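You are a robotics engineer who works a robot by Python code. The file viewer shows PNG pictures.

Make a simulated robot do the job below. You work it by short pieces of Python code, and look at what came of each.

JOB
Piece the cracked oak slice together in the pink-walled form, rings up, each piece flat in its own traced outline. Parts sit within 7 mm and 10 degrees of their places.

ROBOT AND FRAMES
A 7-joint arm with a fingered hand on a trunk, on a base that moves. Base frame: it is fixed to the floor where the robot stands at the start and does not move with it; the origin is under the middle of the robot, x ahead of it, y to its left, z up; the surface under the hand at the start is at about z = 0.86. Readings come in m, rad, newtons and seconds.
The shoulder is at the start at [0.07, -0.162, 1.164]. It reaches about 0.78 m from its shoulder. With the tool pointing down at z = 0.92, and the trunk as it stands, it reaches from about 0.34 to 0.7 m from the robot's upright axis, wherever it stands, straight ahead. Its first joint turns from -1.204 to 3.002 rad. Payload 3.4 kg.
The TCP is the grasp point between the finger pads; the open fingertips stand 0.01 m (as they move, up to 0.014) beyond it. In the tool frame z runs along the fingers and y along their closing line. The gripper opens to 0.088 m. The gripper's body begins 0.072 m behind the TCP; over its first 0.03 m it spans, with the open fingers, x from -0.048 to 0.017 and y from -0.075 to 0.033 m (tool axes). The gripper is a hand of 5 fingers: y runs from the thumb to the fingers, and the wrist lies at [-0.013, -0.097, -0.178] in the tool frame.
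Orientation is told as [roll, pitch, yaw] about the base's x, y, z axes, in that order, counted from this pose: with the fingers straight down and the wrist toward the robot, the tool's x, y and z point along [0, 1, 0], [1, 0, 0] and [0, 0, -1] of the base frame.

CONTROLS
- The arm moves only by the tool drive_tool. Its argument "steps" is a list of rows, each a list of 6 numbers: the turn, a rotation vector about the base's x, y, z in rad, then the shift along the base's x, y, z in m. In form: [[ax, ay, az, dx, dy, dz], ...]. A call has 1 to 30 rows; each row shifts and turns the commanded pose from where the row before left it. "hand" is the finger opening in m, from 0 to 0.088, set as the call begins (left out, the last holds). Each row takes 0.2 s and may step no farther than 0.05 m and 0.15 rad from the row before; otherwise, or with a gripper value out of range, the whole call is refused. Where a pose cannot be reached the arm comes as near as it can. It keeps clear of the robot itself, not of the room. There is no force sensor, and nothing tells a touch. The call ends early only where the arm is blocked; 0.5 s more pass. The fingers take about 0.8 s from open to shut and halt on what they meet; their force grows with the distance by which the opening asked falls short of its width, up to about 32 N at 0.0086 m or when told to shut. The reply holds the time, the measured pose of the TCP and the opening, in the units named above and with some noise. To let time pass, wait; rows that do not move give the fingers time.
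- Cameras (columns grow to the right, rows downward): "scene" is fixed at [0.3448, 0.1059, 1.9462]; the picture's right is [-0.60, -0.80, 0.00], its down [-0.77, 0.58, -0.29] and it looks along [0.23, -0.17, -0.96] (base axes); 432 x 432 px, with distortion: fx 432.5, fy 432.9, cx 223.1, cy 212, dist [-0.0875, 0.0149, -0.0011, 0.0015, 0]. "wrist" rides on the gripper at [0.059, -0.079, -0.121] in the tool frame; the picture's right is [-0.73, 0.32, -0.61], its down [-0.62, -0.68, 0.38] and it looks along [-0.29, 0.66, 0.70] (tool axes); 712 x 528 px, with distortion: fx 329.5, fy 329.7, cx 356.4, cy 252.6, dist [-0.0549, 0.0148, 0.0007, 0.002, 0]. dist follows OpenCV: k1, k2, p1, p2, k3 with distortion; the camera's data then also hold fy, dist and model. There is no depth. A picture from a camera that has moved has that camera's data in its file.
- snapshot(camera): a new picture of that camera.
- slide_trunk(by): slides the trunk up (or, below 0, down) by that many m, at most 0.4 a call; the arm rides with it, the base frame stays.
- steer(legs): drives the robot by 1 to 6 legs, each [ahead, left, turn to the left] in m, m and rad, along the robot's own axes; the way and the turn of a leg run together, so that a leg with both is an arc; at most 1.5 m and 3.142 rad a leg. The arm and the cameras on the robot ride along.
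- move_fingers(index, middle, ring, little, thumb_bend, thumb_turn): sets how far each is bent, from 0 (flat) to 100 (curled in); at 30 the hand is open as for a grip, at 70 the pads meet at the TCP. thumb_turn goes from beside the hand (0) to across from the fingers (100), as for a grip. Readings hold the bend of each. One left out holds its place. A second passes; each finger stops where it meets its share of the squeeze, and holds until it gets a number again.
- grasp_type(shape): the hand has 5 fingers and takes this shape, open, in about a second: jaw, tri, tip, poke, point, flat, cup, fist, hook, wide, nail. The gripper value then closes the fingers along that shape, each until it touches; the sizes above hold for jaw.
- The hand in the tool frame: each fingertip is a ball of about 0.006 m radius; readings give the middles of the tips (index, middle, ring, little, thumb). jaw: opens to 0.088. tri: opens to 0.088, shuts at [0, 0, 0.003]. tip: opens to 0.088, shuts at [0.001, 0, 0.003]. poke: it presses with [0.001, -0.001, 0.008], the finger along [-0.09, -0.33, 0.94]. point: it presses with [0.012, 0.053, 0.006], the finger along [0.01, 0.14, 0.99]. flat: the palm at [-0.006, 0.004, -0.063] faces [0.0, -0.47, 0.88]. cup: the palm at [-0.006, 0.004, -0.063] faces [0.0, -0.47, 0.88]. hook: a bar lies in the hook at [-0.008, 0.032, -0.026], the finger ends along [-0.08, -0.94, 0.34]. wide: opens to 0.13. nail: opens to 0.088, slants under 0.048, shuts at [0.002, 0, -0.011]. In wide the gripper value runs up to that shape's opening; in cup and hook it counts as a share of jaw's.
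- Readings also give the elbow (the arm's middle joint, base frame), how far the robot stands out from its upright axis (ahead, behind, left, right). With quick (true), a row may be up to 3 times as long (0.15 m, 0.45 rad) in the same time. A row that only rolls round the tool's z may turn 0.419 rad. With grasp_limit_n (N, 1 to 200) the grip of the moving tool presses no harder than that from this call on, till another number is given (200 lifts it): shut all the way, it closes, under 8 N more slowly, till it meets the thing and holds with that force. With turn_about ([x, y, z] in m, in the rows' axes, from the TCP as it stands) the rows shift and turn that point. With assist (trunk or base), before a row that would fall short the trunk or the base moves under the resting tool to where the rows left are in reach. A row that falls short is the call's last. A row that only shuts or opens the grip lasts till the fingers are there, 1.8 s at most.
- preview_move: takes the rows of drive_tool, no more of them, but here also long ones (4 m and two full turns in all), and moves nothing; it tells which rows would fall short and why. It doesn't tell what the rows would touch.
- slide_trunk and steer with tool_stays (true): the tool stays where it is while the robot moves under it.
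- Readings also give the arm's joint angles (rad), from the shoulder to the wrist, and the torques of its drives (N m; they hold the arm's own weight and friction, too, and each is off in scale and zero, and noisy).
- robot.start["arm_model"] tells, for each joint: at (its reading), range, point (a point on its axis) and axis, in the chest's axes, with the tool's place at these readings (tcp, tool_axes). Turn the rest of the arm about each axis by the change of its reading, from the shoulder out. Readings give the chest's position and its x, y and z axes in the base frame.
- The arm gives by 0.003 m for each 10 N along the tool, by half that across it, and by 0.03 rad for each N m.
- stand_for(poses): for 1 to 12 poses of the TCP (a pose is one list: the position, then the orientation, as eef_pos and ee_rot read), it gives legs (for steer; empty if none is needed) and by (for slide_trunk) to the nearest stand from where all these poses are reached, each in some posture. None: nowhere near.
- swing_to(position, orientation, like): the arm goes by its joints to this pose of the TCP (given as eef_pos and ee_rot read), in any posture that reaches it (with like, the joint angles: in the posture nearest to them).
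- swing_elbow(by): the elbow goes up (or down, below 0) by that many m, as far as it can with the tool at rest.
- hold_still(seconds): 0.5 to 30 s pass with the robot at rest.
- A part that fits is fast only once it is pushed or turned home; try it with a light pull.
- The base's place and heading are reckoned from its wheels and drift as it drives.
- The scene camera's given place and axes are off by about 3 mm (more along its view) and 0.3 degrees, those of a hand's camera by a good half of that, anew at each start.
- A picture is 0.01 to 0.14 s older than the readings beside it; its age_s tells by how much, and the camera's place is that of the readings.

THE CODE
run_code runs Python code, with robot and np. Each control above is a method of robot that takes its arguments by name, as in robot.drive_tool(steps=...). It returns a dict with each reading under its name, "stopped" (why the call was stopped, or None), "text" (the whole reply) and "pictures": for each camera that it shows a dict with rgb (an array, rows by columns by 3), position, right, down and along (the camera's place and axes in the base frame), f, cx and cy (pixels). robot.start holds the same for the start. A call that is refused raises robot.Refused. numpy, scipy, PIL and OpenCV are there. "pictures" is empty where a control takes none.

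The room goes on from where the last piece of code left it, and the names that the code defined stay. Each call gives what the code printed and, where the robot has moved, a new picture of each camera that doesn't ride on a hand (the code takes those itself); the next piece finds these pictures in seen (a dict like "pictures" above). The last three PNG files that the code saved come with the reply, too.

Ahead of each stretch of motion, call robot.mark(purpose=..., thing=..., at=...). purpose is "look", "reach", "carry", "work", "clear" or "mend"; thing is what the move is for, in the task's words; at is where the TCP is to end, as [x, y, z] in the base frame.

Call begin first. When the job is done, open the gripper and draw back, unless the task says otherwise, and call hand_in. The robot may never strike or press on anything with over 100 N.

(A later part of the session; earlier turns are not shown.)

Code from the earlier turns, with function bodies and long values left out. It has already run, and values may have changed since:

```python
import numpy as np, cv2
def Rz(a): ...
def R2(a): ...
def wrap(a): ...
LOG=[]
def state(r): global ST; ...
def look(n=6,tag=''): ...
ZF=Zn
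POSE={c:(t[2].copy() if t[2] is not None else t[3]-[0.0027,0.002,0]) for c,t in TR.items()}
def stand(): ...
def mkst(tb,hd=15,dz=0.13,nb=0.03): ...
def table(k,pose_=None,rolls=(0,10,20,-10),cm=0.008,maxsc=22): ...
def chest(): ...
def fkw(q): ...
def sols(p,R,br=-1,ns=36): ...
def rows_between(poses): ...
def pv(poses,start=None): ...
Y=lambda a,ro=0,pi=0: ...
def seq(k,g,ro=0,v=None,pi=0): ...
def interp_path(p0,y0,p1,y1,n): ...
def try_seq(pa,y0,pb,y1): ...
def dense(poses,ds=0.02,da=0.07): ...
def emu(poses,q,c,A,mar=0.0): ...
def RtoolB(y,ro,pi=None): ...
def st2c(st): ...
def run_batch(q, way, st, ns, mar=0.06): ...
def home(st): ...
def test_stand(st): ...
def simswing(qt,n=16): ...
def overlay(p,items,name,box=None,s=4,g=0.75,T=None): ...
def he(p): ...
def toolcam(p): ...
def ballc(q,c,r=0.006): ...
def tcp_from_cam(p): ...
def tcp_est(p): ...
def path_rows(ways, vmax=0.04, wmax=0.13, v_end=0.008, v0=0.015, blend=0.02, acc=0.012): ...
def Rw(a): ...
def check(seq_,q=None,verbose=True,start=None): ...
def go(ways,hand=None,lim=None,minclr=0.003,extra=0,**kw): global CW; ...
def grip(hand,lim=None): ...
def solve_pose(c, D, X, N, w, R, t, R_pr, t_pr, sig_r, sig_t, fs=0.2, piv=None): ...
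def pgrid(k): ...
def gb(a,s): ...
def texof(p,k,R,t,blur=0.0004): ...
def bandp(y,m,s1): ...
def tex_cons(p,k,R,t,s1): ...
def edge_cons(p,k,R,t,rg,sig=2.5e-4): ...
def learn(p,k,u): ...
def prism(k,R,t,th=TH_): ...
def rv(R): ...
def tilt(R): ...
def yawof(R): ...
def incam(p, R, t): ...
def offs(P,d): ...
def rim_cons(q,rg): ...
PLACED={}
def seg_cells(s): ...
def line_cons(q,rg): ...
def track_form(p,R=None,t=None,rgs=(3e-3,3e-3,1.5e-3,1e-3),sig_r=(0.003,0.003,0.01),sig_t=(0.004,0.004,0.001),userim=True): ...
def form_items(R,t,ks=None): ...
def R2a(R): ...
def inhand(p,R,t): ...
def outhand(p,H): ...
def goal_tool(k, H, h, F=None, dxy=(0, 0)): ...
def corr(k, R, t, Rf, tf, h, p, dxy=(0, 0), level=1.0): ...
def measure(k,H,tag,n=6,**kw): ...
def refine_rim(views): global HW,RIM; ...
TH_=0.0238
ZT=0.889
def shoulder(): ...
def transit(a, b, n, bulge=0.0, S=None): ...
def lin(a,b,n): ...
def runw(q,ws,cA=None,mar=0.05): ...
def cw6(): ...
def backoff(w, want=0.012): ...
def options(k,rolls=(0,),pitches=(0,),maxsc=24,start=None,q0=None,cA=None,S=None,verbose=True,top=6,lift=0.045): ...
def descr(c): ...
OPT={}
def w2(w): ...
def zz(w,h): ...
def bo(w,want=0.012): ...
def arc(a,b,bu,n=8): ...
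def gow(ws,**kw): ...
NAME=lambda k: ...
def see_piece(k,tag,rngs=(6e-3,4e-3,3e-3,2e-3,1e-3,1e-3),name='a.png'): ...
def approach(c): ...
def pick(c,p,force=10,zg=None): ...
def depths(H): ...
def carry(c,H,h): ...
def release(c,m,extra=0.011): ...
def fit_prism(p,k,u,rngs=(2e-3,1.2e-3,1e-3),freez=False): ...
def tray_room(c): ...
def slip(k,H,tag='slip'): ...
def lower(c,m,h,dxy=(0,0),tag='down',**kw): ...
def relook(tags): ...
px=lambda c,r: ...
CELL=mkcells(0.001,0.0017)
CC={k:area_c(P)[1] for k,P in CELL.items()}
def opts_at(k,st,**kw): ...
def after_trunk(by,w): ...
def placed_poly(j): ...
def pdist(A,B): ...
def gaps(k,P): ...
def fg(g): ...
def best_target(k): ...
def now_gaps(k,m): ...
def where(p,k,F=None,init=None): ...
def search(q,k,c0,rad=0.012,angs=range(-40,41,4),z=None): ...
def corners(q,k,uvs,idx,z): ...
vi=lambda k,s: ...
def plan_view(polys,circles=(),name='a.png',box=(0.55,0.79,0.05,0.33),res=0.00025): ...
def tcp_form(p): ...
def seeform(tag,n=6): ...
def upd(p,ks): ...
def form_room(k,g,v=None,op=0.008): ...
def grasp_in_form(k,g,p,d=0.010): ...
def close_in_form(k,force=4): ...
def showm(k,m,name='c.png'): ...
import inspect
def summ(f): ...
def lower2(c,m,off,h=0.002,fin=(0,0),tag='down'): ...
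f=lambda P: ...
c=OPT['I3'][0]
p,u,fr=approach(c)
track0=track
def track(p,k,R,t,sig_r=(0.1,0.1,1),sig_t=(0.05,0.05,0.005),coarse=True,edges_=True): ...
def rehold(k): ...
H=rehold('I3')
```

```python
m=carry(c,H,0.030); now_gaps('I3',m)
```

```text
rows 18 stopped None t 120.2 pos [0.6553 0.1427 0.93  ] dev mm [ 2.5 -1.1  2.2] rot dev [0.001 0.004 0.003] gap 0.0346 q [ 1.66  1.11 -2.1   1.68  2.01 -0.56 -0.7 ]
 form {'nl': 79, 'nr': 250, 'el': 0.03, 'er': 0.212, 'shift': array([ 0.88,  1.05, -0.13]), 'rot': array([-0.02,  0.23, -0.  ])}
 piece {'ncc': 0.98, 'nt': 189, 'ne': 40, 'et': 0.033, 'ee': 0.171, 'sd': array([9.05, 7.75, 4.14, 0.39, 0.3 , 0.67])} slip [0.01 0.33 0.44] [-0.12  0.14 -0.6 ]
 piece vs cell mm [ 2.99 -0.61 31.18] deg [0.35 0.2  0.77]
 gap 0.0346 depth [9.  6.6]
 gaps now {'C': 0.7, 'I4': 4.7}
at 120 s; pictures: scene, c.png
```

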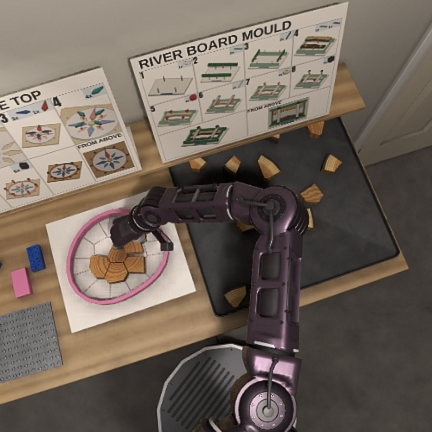

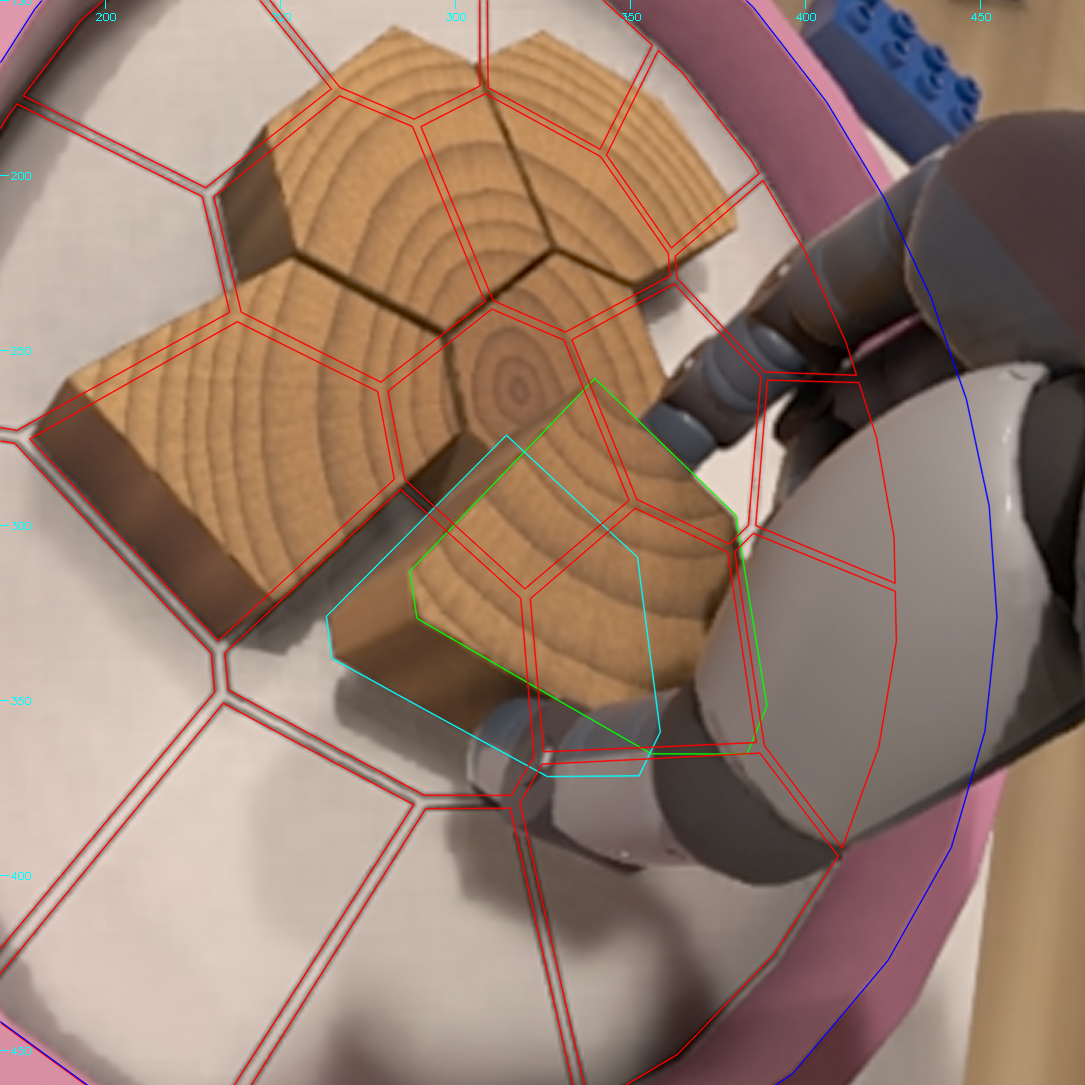

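```python
m=lower2(c,m,(0.0002,-0.0025),h=0.0168); print(depths(m[5]))
```

```text
rows 4 stopped None t 122.1 pos [0.652  0.1442 0.9149] dev mm [ 2.2 -0.1  1.5] rot dev [0.006 0.    0.004] gap 0.0346 q [ 1.63  1.11 -2.12  1.69  1.97 -0.51 -0.67]
 form {'nl': 59, 'nr': 255, 'el': 0.028, 'er': 0.197, 'shift': array([0.67, 0.49, 1.61]), 'rot': array([-0.05,  0.31,  0.02])}
 piece {'ncc': 0.98, 'nt': 184, 'ne': 37, 'et': 0.03, 'ee': 0.155, 'sd': array([9.22, 7.91, 4.1 , 0.4 , 0.3 , 0.69])} slip [0.01 0.01 0.04] [-0.03  0.03  0.06]
 piece vs cell mm [-2.09 -0.03 16.41] deg [ 0.11 -0.17  0.01]
 gaps now {'C': 2.5, 'I4': 0.7}
[8.9672 6.5455]
at 122 s; pictures: scene, c.png
```

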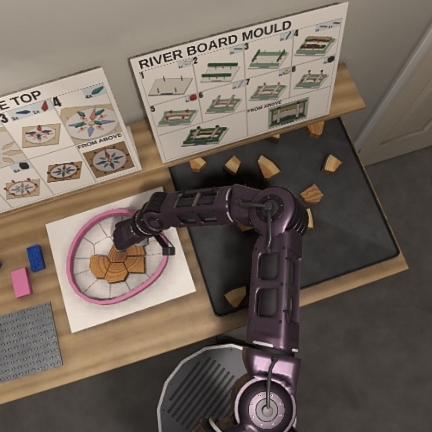

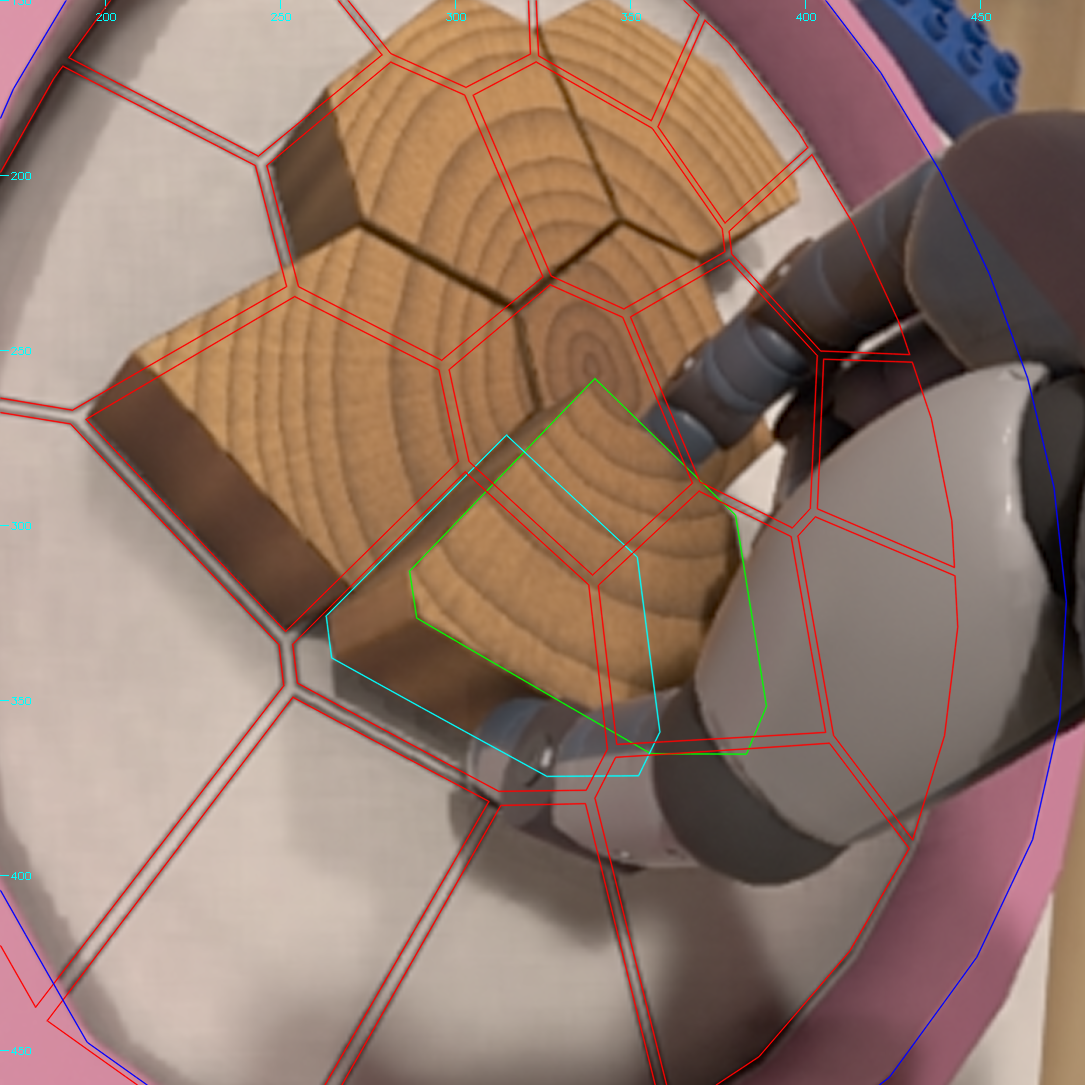

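```python
summ(where); summ(track_form); summ(tex_cons); summ(solve_pose)
for p_ in LOG[-2:]:
    print(p_['tag'],p_['r']['eef_pos'],tcp_form(p_),tcp_from_cam(p_)[0],p_['pstd'])
    for k in ['I4','I5','I6','C']:
        print(k,(PLACED[k][1]-np.r_[CC[k],ZF+TH_]).round(4)*1e3); where(p_,k)
```

```text
## where F copy to_bool to L1 ; p 'F' [] unpack_sequence ->Rf, tf; init copy to_bool to L2 ; PLACED k [] unpack_sequence ->R_, t_; track p, k Rf Rz yawof R_ call1 call1 @ Rf np .r_ t_ None 2 binary_slice ZF TH_ + tup2 [] @ tf + (0.005, 0.005, 1) (0.05, 0.05, 0.0005) ('sig_r', 'sig_t') call6 unpack_sequence ->R, t; ->info; Rf .T R @ Rf .T t, tf - @ info tup3 return_value
## track_form R to L1 FORM 0 [] .copy|self call0 to L2 R ->R, t; to L3 FORM 1 [] .copy|self call0 to L4 t ->t, R; .copy|self call0 t .copy|self call0 ->t_pr, R_pr; rgs get_iter to L10 ->rg; incam p, R t call3 ->q; line_cons q, rg call2 ->a; rim_cons q, rg call2 ->b; zip a, b call2 get_iter x y swap lis0 swap get_iter to L7 unpack_sequence ->x, y; np .concatenate|self x, y lis2 call1 list_append to L6 end_for ; swap ->y; ->x; unpack_sequence ->Yp; ->X; ->N; ->w; len a 3 [] call1 ->nl; w np .r_ np .full|self nl 5.0 call2 np .full|self len w call1 nl - userim to_bool to L8 2.5 to L9 0 call2 tup2 [] * ->w; solve_pose p 'position' [] Yp, R .T @ t + p 'position' [] - X N w R, t R_pr, t_pr np .array|self sig_r call1 np .array|self sig_t call1 max 0.2 rg 200 * call2 p 'position' [] ('fs', 'piv') call13 unpack_sequence ->R, t; ->e; ->sd; to L5 end_for ; np .r_ cen ZF tup2 [] ->c; R, t dict nl len w call1 nl - nl to_bool to L11 round float np .median|self np .abs|self e None nl binary_slice call1 call1 call1 3 call2 to L12 None len w call1 nl bool(>) to L13 round float np .median|self np .abs|self e nl None binary_slice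 call1 call1 call1 3 call2 to L14 None R c @ t + c - 1000.0 * .round|self 2 call1 rv R call1 ('nl', 'nr', 'el', 'er', 'shift', 'rot') call6 tup3 return_value swap ; swap ->y; ->x; reraise
## tex_cons TEX k [] unpack_sequence ->y0, m0; texof p, k R, t call4 unpack_sequence ->y, m; ->_, m; m0 * ->m; bandp y0, m s1 call3 ->a; bandp y, m s1 call3 ->b; pgrid k call1 unpack_sequence ->G, _; cv2 .erode|self m np .ones|self (3, 3) np .uint8 call2 call2 ->me; 0.0016 ->sw; gb a, a * me * sw call2 gb b, b * me * sw call2 gb a, b * me * sw call2 ->Sab; ->Sbb; ->Saa; np .sqrt|self Saa np .maximum|self Sbb 1e-09 call2 / call1 ->gain; Sab np .sqrt|self np .maximum|self Saa Sbb * 1e-14 call2 call1 / ->ncc; np .gradient|self a RES_ call2 unpack_sequence ->ax; ->ay; np .gradient|self b RES_ call2 unpack_sequence ->bx; ->by; lis0 ->out; gb me, sw call2 ->W_; gb ax ax * me * sw call2 gb ax ay * me * sw call2 gb ay ay * me * sw call2 ->Jyy; ->Jxy; ->Jxx; gb b ax * me * sw call2 gain * gb a bx * me * sw call2 gain * - ->gx; gb b ay * me * sw call2 gain * gb a by * me * sw call2 gain * - ->gy; slice 4 None 10 call3 slice 4 None 10 call3 tup2 ->sl; W_ sl [] 0.5 > me sl [] 0 > & ncc sl [] 0.3 > & gain sl [] 0.4 > & gain sl [] 2.5 < & ->ok; np .stack|self np .stack|self Jxx sl [] Jxy sl [] lis2 -1 call2 np .stack|self Jxy sl [] Jyy sl [] lis2 -1 call2 lis2 -1 call2 ok [] ->J; -0.5 np .stack|self gx sl [] gy sl [] lis2 -1 call2 ok [] * ->bb; G sl [] ok [] ->X; len X call1 0 bool(==) to L1 np .zeros|self (0, 3) call1 np .zeros|self (0, 3) call1 np .zeros|self (0, 2) call1 np .zeros|self 0 call1 0 tup5 return_value np .linalg .eigh|self J call1 unpack_sequence ->ev; ->V; lis0 ->Xs; lis0 ->Ns; lis0 ->Ys; lis0 ->ws; np .median|self ev None None sli2 1 tup2 [] call1 ->ref; (0, 1) get_iter to L5 ->j; V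 None None sli2 None None sli2 j tup3 [] ->n; np .clip|self bb n * .sum|self 1 call1 ev None None sli2 j tup2 [] / -2 s1 * 2 s1 * call3 ->d; np .sqrt|self np .clip|self ev None None sli2 j tup2 [] ref / 0 1.5 call3 call1 np .clip|self ncc sl [] ok [] 0 1 call3 2 ** * j to_bool to L3 1 to L4 0.7 * ->w; Xs .append|self X call1 ; Ns .append|self n call1 ; Ys .append|self X n d None None sli2 None tup2 [] * + call1 ; ws .append|self w call1 ; to L2 end_for ; P3 np .concatenate|self Ys call1 0 call2 R .T @ t + ->Yw; Yw p 'position' [] - P3 np .concatenate|self Xs call1 0 call2 np .concatenate|self Ns call1 np .concatenate|self ws call1 4 * float np .median|self ncc sl [] ok [] call1 call1 tup5 return_value
## solve_pose D N R R_pr X c fs piv sig_r sig_t t t_pr w tup13 <c> make_function closure ->f; least_squares f tup1 <c> make_function closure np .zeros|self 6 call1 0.01 lis1 3 * 0.001 lis1 3 * + 'lm' ('x_scale', 'method') call4 ->r; r .x ->v; np .linalg .pinv|self r .jac .T r .jac @ call1 ->cov; Rot .from_rotvec|self v None 3 binary_slice call1 .as_matrix|self call0 R @ t v 3 None binary_slice + f v call1 1 [] np .sqrt|self np .diag|self cov call1 call1 tup4 return_value
hoverI3 [0.6553, 0.1427, 0.93] (array([0.6547, 0.1429, 0.929 ]), array([[-0.9338,  0.3577, -0.0067],
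       [ 0.3577,  0.9338, -0.0014],
       [ 0.0058, -0.0037, -1.    ]])) [0.6558 0.1439 0.9289] [0. 0. 0.]
I4 [-0.3  0.4  0.6]
I5 [-0.  -0.1  0.6]
I6 [-0.3 -0.5 -0.2]
C [-0.5 -0.1  0. ]
downI3 [0.652, 0.1442, 0.9149] (array([0.6497, 0.1434, 0.9142]), array([[-0.9294,  0.3691,  0.    ],
       [ 0.3691,  0.9294, -0.0062],
       [-0.0023, -0.0058, -1.    ]])) [0.6505 0.1439 0.916 ] [0. 0. 0.]
I4 [-0.3  0.4  0.6]
I5 [-0.  -0.1  0.6]
I6 [-0.3 -0.5 -0.2]
C [-0.5 -0.1  0. ]
at 122 s; pictures: none, as the robot has not moved
```

```python
look0=look
def look(n=6,tag=''):
    p=look0(n,tag); p['cw']=cw6().copy(); return p
def devs(p): return ((tcp_from_cam(p)[0]-p['cw'][:3])*1e3).round(1)
def nb_check(p,ks):
    for k in ks:
        try:
            R_,t_,inf=where(p,k); print('  ',k,((t_-np.r_[CC[k],ZF+TH_])*1e3).round(2),rv(R_),'was',((PLACED[k][1]-np.r_[CC[k],ZF+TH_])*1e3).round(1)[:2],inf['ncc'],inf['nt'],inf['ne'],inf['et'])
        except Exception as e: print('  ',k,'not seen',e)
nb_check(m[0],['I4','I5','I6','C'])
m=lower(c,m,0.0166); now_gaps('I3',m); print(devs(m[0]))
nb_check(m[0],['I4','I5','I6','C'])
```

```text
I4 [-0.18  0.2  -0.14] [-0.09 -0.24 -0.93] was [-0.3  0.4] 0.99 233 65 0.027
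   I5 [ 0.08 -0.21  0.09] [-0.09  0.21  0.01] was [-0.  -0.1] 0.99 285 65 0.032
   I6 [-0.17 -0.2  -0.12] [ 0.05 -0.1   0.2 ] was [-0.3 -0.5] 0.98 305 60 0.032
   C [-0.68 -0.17  0.24] [-0.01  0.08  0.37] was [-0.5 -0.1] 0.99 139 42 0.023
rows 1 stopped None t 122.6 pos [0.653  0.1436 0.916 ] dev mm [ 1.1 -0.8  2.4] rot dev [ 0.006 -0.002  0.005] gap 0.0346 q [ 1.62  1.11 -2.11  1.68  1.98 -0.52 -0.68]
 form {'nl': 61, 'nr': 260, 'el': 0.02, 'er': 0.215, 'shift': array([1.66, 0.61, 0.78]), 'rot': array([0.02, 0.29, 0.01])}
 piece {'ncc': 0.98, 'nt': 184, 'ne': 37, 'et': 0.031, 'ee': 0.153, 'sd': array([9.21, 7.79, 4.16, 0.4 , 0.3 , 0.69])} slip [-0. -0. -0.] [ 0.01  0.04 -0.03]
 piece vs cell mm [-0.17 -0.51 16.64] deg [ 0.12 -0.08  0.01]
 gaps now {'C': 2.1, 'I4': 2.5}
[ 1.6 -0.8  1.7]
   I4 [-0.19  0.14 -0.06] [-0.09 -0.25 -0.87] was [-0.3  0.4] 0.99 233 64 0.024
   I5 [ 0.1  -0.17  0.04] [-0.1   0.23  0.02] was [-0.  -0.1] 0.99 285 67 0.032
   I6 [-0.17 -0.19 -0.16] [ 0.06 -0.07  0.23] was [-0.3 -0.5] 0.98 305 61 0.028
   C [-0.66 -0.12  0.16] [0.02 0.07 0.37] was [-0.5 -0.1] 0.99 146 40 0.025
at 123 s; pictures: scene, c.png
```

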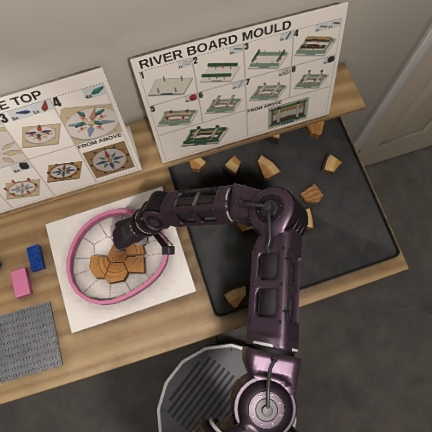

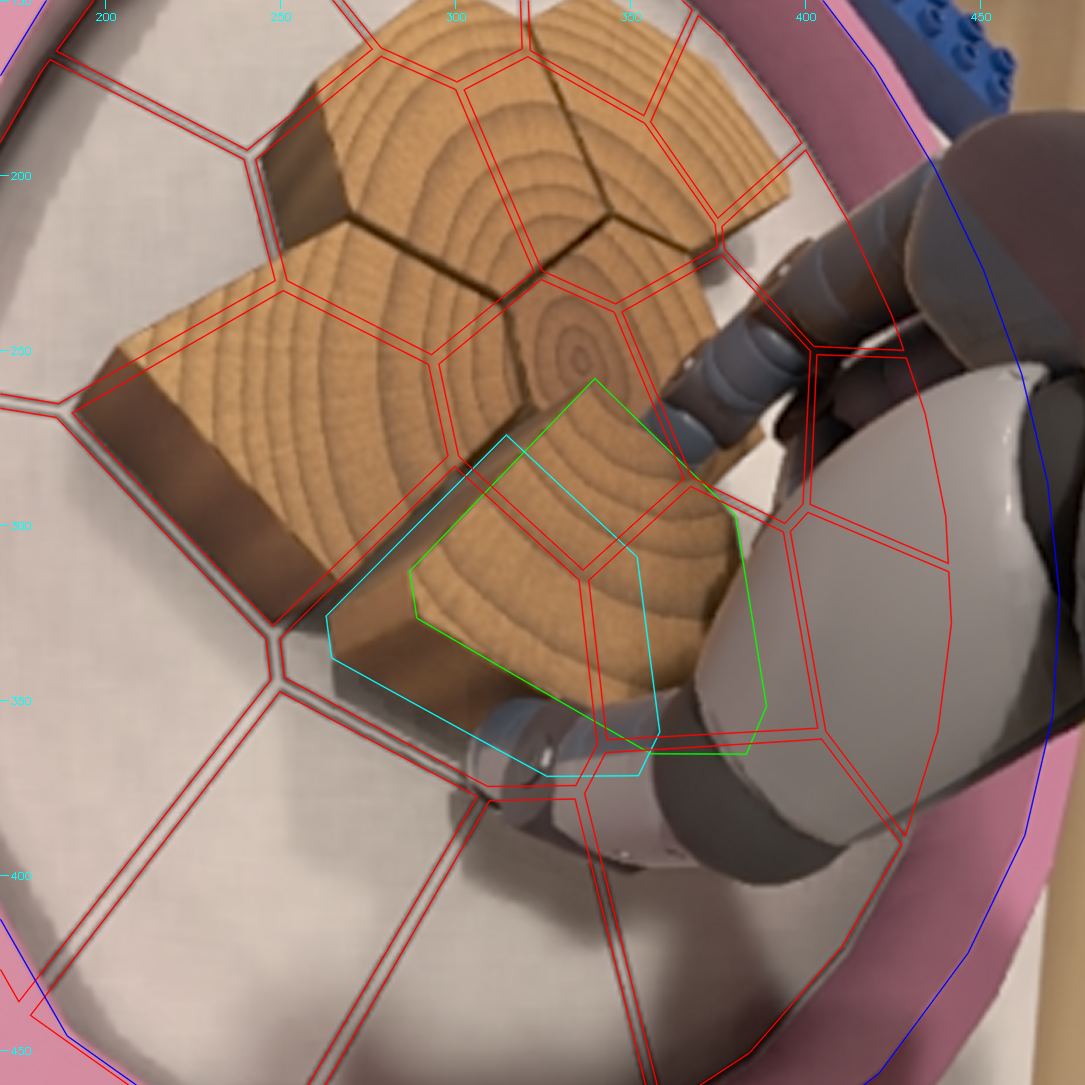

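```python
p=release(c,m); nb_check(p,['I4','I5','I6','C'])
```

```text
grip t 124.0 None gap 0.0554 index [-0.0002  0.0306  0.0045] thumb [ 0.0003 -0.0331  0.0032] bend [46.0, 93.0, 97.0, 98.0, 46.0, 100.0] pos [0.6529, 0.1437, 0.9161]
 form {'nl': 59, 'nr': 253, 'el': 0.028, 'er': 0.203, 'shift': array([1.65, 0.6 , 0.83]), 'rot': array([0.03, 0.34, 0.02])}
 lies {'ncc': 0.99, 'nt': 218, 'ne': 51, 'et': 0.022, 'ee': 0.11, 'sd': array([5.98, 6.35, 3.41, 0.24, 0.16, 0.44])} off mm [-0.23 -0.9  -0.28] deg [ 0.37 -0.18  0.09]
   I4 [-0.23  0.11 -0.04] [-0.08 -0.24 -0.83] was [-0.3  0.4] 0.99 233 64 0.023
   I5 [ 0.07 -0.19  0.06] [-0.1   0.22  0.02] was [-0.  -0.1] 0.99 285 65 0.032
   I6 [-0.13 -0.07 -0.24] [ 0.08 -0.13  0.25] was [-0.3 -0.5] 0.98 305 59 0.032
   C [-0.54  0.11 -0.04] [-0.05 -0.01  0.41] was [-0.5 -0.1] 0.99 177 52 0.034
at 124 s; pictures: scene, d.png
```

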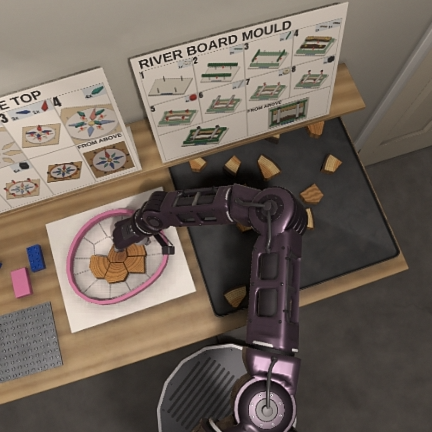

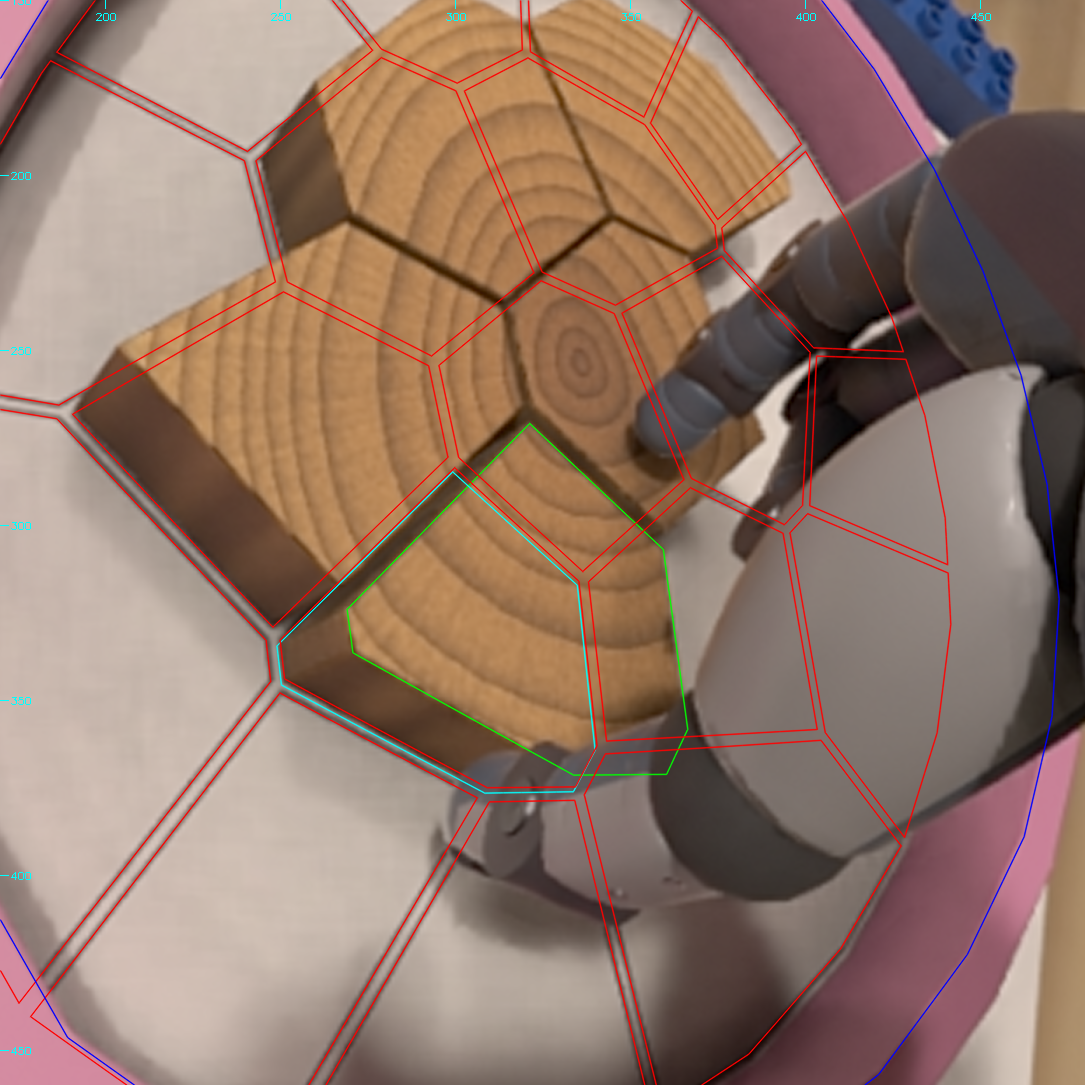

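```python
summ(gaps); summ(best_target); summ(placed_poly); summ(goal_tool); summ(depths)
for k in ['O5','O9','O8','O6','O4','O2','O10','O1']:
    OPT[k]=options(k,top=4)
```

```text
## gaps NB k [] get_iter j swap map0 swap get_iter to L3 ->j; PLACED .get|self j call1 to L2 to L1 j pdist P placed_poly j call1 call2 map_add to L1 end_for ; ->g; ->j; k 0 [] 'O' bool(==) to L4 polyd RIM P call2 .max|self call0 unary_negative g 'W' ->[]; g return_value swap ; swap ->j; reraise
## best_target k tup1 <c> make_function closure ->f; least_squares f np .zeros|self 2 call1 None ('diff_step',) call3 .x 0.001 * ->v; print ' target mm' v 1000.0 * .round|self 2 call1 fg gaps k CELL k [] v + call2 call1 call3 ; v return_value
## placed_poly PLACED j [] unpack_sequence ->R_, t_; CELL j [] CC j [] - R2 yawof R_ call1 call1 .T @ t_ None 2 binary_slice + return_value
## goal_tool F copy to_bool to L1 ; FORM ->F, F; 0 [] ->Rp, F; 0 [] np .r_ CC k [] dxy + ZF TH_ + h + tup2 [] @ F 1 [] + ->tp, Rp; H 0 [] .T @ ->Rt, tp; Rt, H 1 [] @ - Rt tup2 return_value
## depths np .array|self ST 'fingertips' [] call1 0 4 lis2 [] ->ft, ft; H 1 [] - H 0 [] @ None None sli2 2 tup2 [] unary_negative 1000.0 * return_value
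O5  ok  pick   58 place  138 ro   0 pi   0 bu 1 dev 13 sc 13 s  0 w 33 drop 0 clr   4 mar 0.05 trav  4.8 err   0   0 cost 21.8 ['O4', 'O6']
O5  ok  pick    4 place   84 ro   0 pi   0 bu 1 dev 10 sc 18 s -2 w 51 drop 2 clr  61 mar 0.05 trav  6.6 err   0   0 cost 34.9 ['I3', 'O4', 'W']
O9  ok  pick   48 place  138 ro   0 pi   0 bu 1 dev  7 sc  7 s  0 w 50 drop 2 clr  42 mar 0.22 trav  4.6 err   0   0 cost 17.6 ['I6', 'W']
O9  ok  pick    9 place   99 ro   0 pi   0 bu 1 dev 11 sc 11 s  0 w 55 drop 2 clr  72 mar 0.15 trav  5.0 err   0   0 cost 23.4 ['I5', 'W']
O9  ok  pick   69 place  159 ro   0 pi   0 bu 1 dev 16 sc 22 s  9 w 54 drop 2 clr  30 mar 0.05 trav  4.8 err   0   0 cost 37.8 ['I6', 'W']
O8  ok  pick   56 place  -21 ro   0 pi   0 bu 1 dev  5 sc  5 s  0 w 36 drop 2 clr  46 mar 0.05 trav  8.9 err   0   0 cost 23.5 ['I5', 'W']
O6  ok  pick   28 place   51 ro   0 pi   0 bu 1 dev  8 sc 11 s -3 w 42 drop 2 clr  14 mar 0.25 trav  2.9 err   0   0 cost 20.1 ['I4', 'W']
O4  ok  pick   19 place  -78 ro   0 pi   0 bu 1 dev  3 sc 10 s -8 w 46 drop 2 clr  21 mar 0.05 trav  6.5 err   0   1 cost 26.6 ['I3', 'W']
O2  BAD pick   -1 place   -6 ro   0 pi   0 bu 0 dev 17 sc 17 s  0 w 40 drop 2 clr  12 mar 0.05 trav  7.9 err  67  71 cost 206.0 ['I2', 'W']
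O10 BAD pick   99 place  -81 ro   0 pi   0 bu 1 dev 10 sc 10 s  0 w 47 drop 2 clr  47 mar 0.05 trav 11.7 err   6   9 cost 139.4 ['I6', 'W']
O1  ok  pick  -56 place  -75 ro   0 pi   0 bu 0 dev 17 sc 17 s  0 w 44 drop 0 clr  24 mar 0.05 trav  8.0 err   0   0 cost 28.0 ['O12', 'O2']
at 124 s; pictures: none, as the robot has not moved
```

```python
from scipy.optimize import minimize
def posed(k,v): return (CELL[k]-CC[k])@R2(v[2]).T+CC[k]+v[:2]
def entry_pose(k,pen=0.12,cap=0.0028,rot=False):
    def f(x):
        v=np.r_[x[:2]*1e-3,np.radians(x[2]) if rot else 0]; g=np.array(list(gaps(k,posed(k,v)).values()))*1e3
        g=np.minimum(g,cap*1e3); return 0.15*np.log(np.exp(-g/0.15).sum())+pen*np.hypot(np.hypot(x[0],x[1]),0.3)+0.1*np.hypot(x[2],0.2)
    r=minimize(f,np.zeros(3),method='Nelder-Mead',options=dict(initial_simplex=np.r_[np.zeros((1,3)),np.eye(3)],xatol=0.02,fatol=0.003))
    v=np.r_[r.x[:2]*1e-3,np.radians(r.x[2]) if rot else 0]; print(' entry',k,r.x.round(2),fg(gaps(k,posed(k,v)))); return v
for k in ['O9','O8','O10','O6','O5','O4']:
    print(k,fg(gaps(k,CELL[k]))); entry_pose(k)
c=OPT['O9'][0]; descr(c)
p,u,fr=approach(c); print(tray_room(c),devs(p))
```

```text
O9 {'I5': 2.1, 'I6': 2.1, 'W': 1.7}
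 entry O9 [ 0.1  -0.13  0.01] {'I5': 2.0, 'I6': 2.0, 'W': 1.9}
O8 {'I5': 2.0, 'W': 1.7}
 entry O8 [ 0.14 -0.05 -0.01] {'I5': 1.9, 'W': 1.8}
O10 {'I6': 2.6, 'W': 1.7}
 entry O10 [ 0.01 -0.42 -0.  ] {'I6': 2.1, 'W': 2.1}
O6 {'I3': 1.5, 'I4': 2.0, 'W': 1.7}
 entry O6 [-0.09 -0.03  0.01] {'I3': 1.6, 'I4': 2.1, 'W': 1.6}
O5 {'I3': 1.0, 'W': 1.7}
 entry O5 [-0.11 -0.31 -0.  ] {'I3': 1.4, 'W': 1.4}
O4 {'I3': 1.1, 'W': 1.7}
 entry O4 [ 0.01 -0.27 -0.  ] {'I3': 1.4, 'W': 1.4}
O9  ok  pick   48 place  138 ro   0 pi   0 bu 1 dev  7 sc  7 s  0 w 50 drop 2 clr  42 mar 0.22 trav  4.6 err   0   0 cost 17.6 ['I6', 'W']
rows 13 stopped None t 127.1 pos [ 0.4331 -0.1537  0.968 ] dev mm [-2.7 -1.6  3. ] rot dev [ 0.002 -0.001 -0.004] gap 0.0693 q [ 1.75  2.27 -1.88  1.87  1.98 -1.11 -1.12]
 prism [ 0.19 -0.  ] deg 0.34 grow 0.01 fit 0.71 0.14
seen O9 [ 0.4372 -0.1478 -1.579 ] moved mm [0.4 2.2] deg 0.0 fit 0.80 0.14 free z 0.8898 bark 1.1
(np.float64(0.043289100796940004), 'O10') [-1.5  0.6  2.7]
at 127 s; pictures: scene, a.png
```

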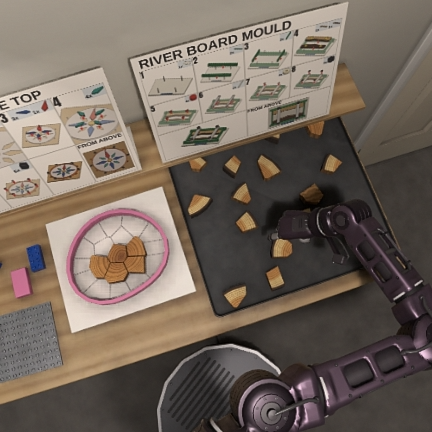

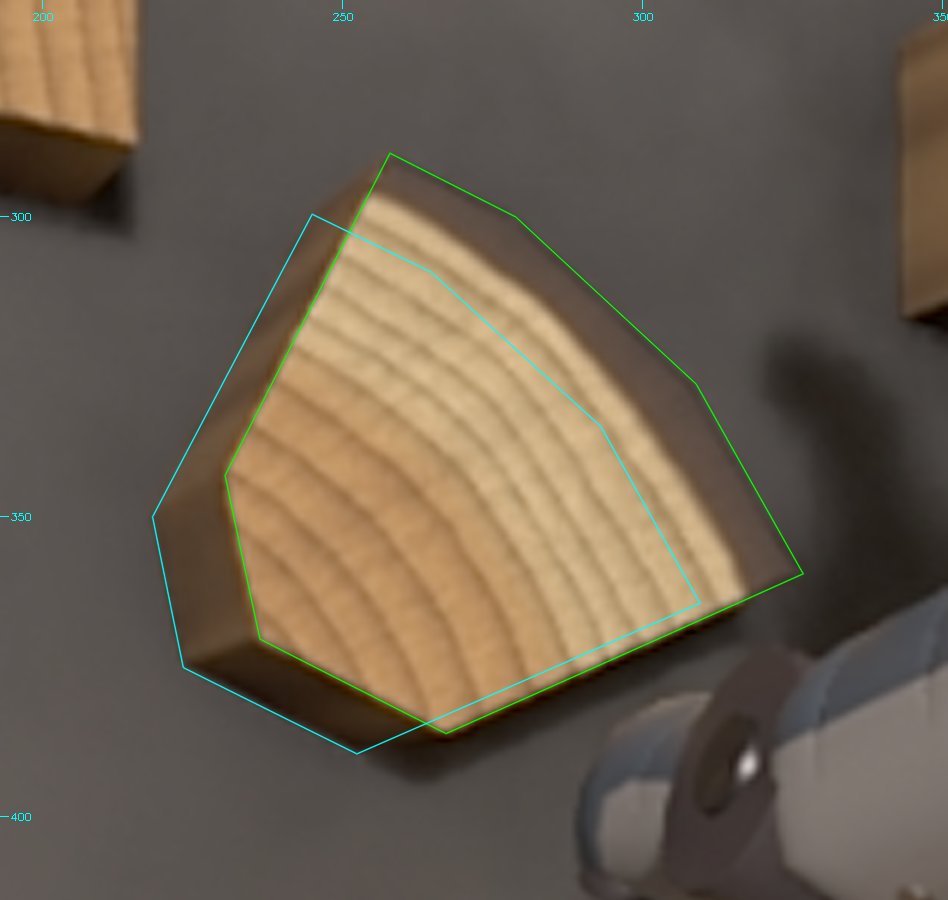

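```python
def redview(p,k,R,t,name='b.png',s=6,k0=0.02,k1=0.22):
    q=dict(p); a=cv2.GaussianBlur(p['rgb'].astype(np.float32),(0,0),0.6); r=(a[...,0]-a[...,2])/(a.sum(-1)/3+1)
    lo=np.percentile(r[250:450,180:350],10)
    q['rgb']=np.repeat(np.clip((r-lo)/k1,0,1)[...,None]*200+20,3,-1).astype(np.float32)
    overlay(q,prism(k,R,t),name,s=s,g=1.0)
redview(p,'O9',Rz(u[2]),np.r_[u[:2],ZT])
summ(edge_cons)
```

```text
## edge_cons mpts k call1 unpack_sequence ->X, N; ->B, I; X, B unary_invert [] N, B unary_invert [] ->N, X; P3 X 0 call2 R .T @ t + ->X3; P3 N 0 call2 R .T @ ->N3; np .cross|self N3, R None None sli2 2 tup2 [] call2 ->T3; np .arange|self rg unary_negative 0.0012 - rg 0.0012 + 1e-06 + 0.0001 call3 ->of; samp p, X3 None None sli2 None None tup3 [] N3 None None sli2 None None tup3 [] of None None None None sli2 None tup4 [] * + T3 None None sli2 None None tup3 [] np .linspace|self -0.0008 0.0008 5 call3 None None None sli2 None None tup4 [] * + call2 unpack_sequence ->v, ins; v .mean|self 1 call1 ->v; np .clip|self v lis0 (0.3, 0.59, 0.11) list_extend @ 1 None call3 ->y; np .abs|self gaussian_filter1d y sig 0.0001 / 1 1 ('axis', 'order') call4 call1 ->g; np .abs|self of call1 rg <= ->m; np .argmax|self np .where|self m g -9 call3 1 call2 ->j; np .arange|self len j call1 call1 ->r; g r j 1 - tup2 [] 2 g r j tup2 [] * - g r j 1 + tup2 [] + ->den; np .where|self den -1e-09 < 0.5 g r j 1 - tup2 [] g r j 1 + tup2 [] - * np .minimum|self den -1e-09 call2 / 0 call3 .clip|self -1 1 call2 ->dj; v r np .clip|self j 11 - 0 None call3 tup2 [] ->inn; v r np .clip|self j 11 + 0 len of call1 1 - call3 tup2 [] ->out; <c> make_function ->sat; g r j tup2 [] y r j tup2 [] / ->rel; of j [] dj 0.0001 * + ->d; ins .all|self (1, 2) call1 sat inn call1 0.28 > & np .abs|self of j [] call1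 rg 0.0001 - < & rel 0.015 > & ->ok; np .clip|self rel 0.04 / 0 1 call3 3 * ->w; X3, N3 d None None sli2 None tup2 [] * + p 'position' [] - ok [] P3 X 0 call2 ok [] N ok [] w ok [] tup4 return_value
at 127 s; pictures: b.png
```

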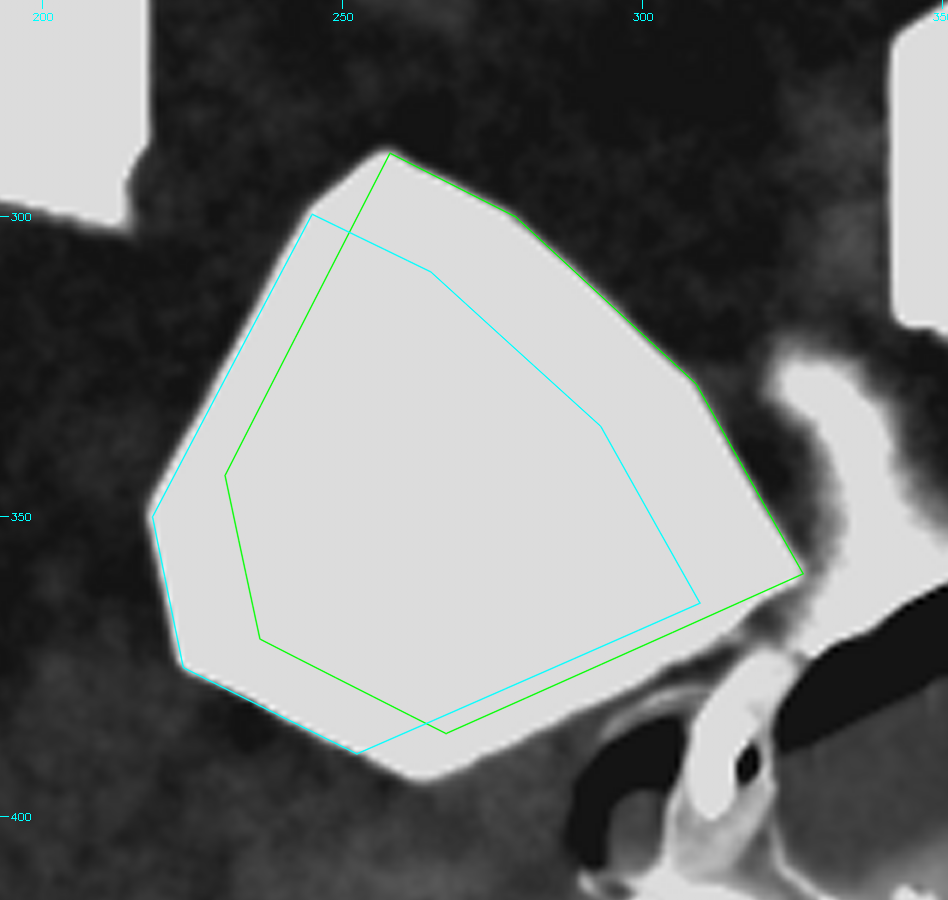

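```python
H=pick(c,p,force=4,d=0.008); print(devs(LOG[-1]))
```

```text
rows 5 stopped None t 129.3 pos [ 0.4377 -0.1503  0.8834] dev mm [-0.9 -0.5  1.4] rot dev [ 0.003  0.002 -0.004] gap 0.0693 q [ 1.87  2.22 -2.2   1.75  1.96 -0.92 -1.26]
grip t 131.9 None gap 0.046 index [0.0003 0.0255 0.0031] thumb [ 0.0001 -0.0324  0.0028] bend [52.0, 95.0, 96.0, 98.0, 46.0, 100.0] pos [0.4381, -0.1501, 0.8831]
 held {'ncc': 0.99, 'nt': 269, 'ne': 26, 'et': 0.014, 'ee': 0.036, 'sd': array([5.56, 5.36, 4.6 , 0.32, 0.14, 0.44])} moved mm [-1.2 -1.6 -0. ] deg 0.6 tilt [-0.19 -0.32] depth mm [9.  8.3]
[-0.  -0.5  1.2]
at 132 s; pictures: scene, b.png
```

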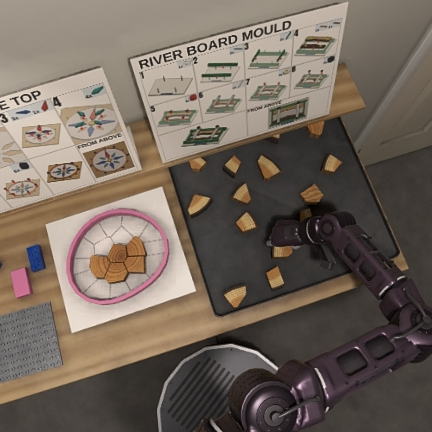

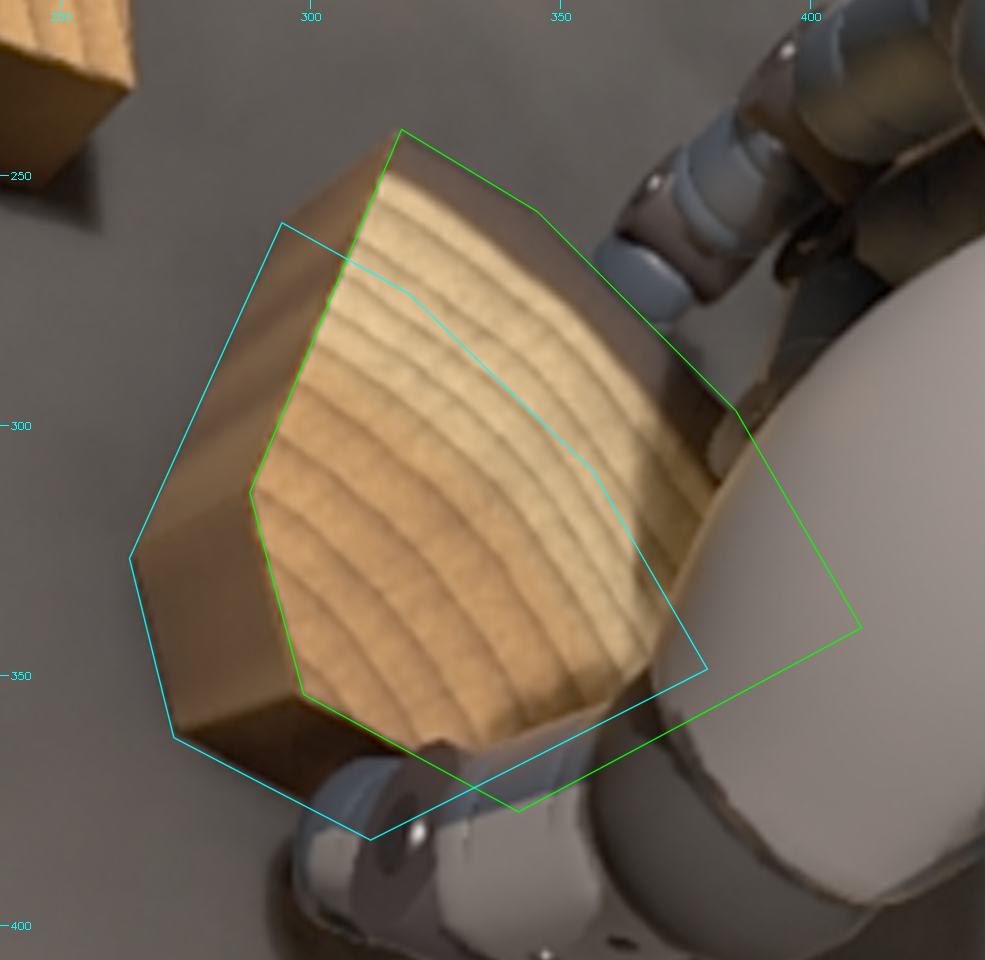

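```python
def carry2(c,H,h,dxy=(0,0),rise=0.02,purpose='carry'):
    k=c['k']; pg,Rg=goal_tool(k,H,h,dxy=np.array(dxy)); ag=R2a(Rg); ag[0]=c['wb'][3]+wrap(ag[0]-c['wb'][3])
    wb=np.r_[pg-[0,0,0.0018],ag]; s0=cw6(); la=bo(zz(s0,0.932)); hb=bo(zz(wb,wb[2]+rise))
    robot.mark(purpose=purpose,thing=NAME(k),at=[float(x) for x in pg-[0,0,h-0.017]])
    gow([zz(s0,max(0.912,s0[2]+0.005)),la]+arc(la,hb,c['bulge'])+[zz(wb,wb[2]+0.007),wb],v0=0.01,v_end=0.006)
    m=measure(k,H,'hover'+k); print(' gap',ST['finger_gap'],'depth',depths(m[5]).round(1),'dev',devs(m[0])); showm(k,m); now_gaps(k,m)
    return m
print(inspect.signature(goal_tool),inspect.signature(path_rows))
m=carry2(c,H,0.033)
```

```text
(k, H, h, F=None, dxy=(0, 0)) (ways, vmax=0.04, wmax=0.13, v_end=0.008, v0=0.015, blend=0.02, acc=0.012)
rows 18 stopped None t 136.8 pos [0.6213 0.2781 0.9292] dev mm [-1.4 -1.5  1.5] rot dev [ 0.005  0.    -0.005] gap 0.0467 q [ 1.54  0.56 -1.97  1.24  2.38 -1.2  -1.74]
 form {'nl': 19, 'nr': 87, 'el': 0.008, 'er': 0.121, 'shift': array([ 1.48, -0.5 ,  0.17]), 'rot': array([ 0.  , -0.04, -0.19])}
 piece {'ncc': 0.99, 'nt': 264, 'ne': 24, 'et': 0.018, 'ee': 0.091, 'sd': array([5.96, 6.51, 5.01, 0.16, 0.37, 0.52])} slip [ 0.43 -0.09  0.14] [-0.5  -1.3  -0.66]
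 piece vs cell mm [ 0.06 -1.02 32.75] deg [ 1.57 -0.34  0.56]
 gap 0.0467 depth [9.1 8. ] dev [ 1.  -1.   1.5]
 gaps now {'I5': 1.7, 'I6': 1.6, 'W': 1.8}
at 137 s; pictures: scene, c.png
```

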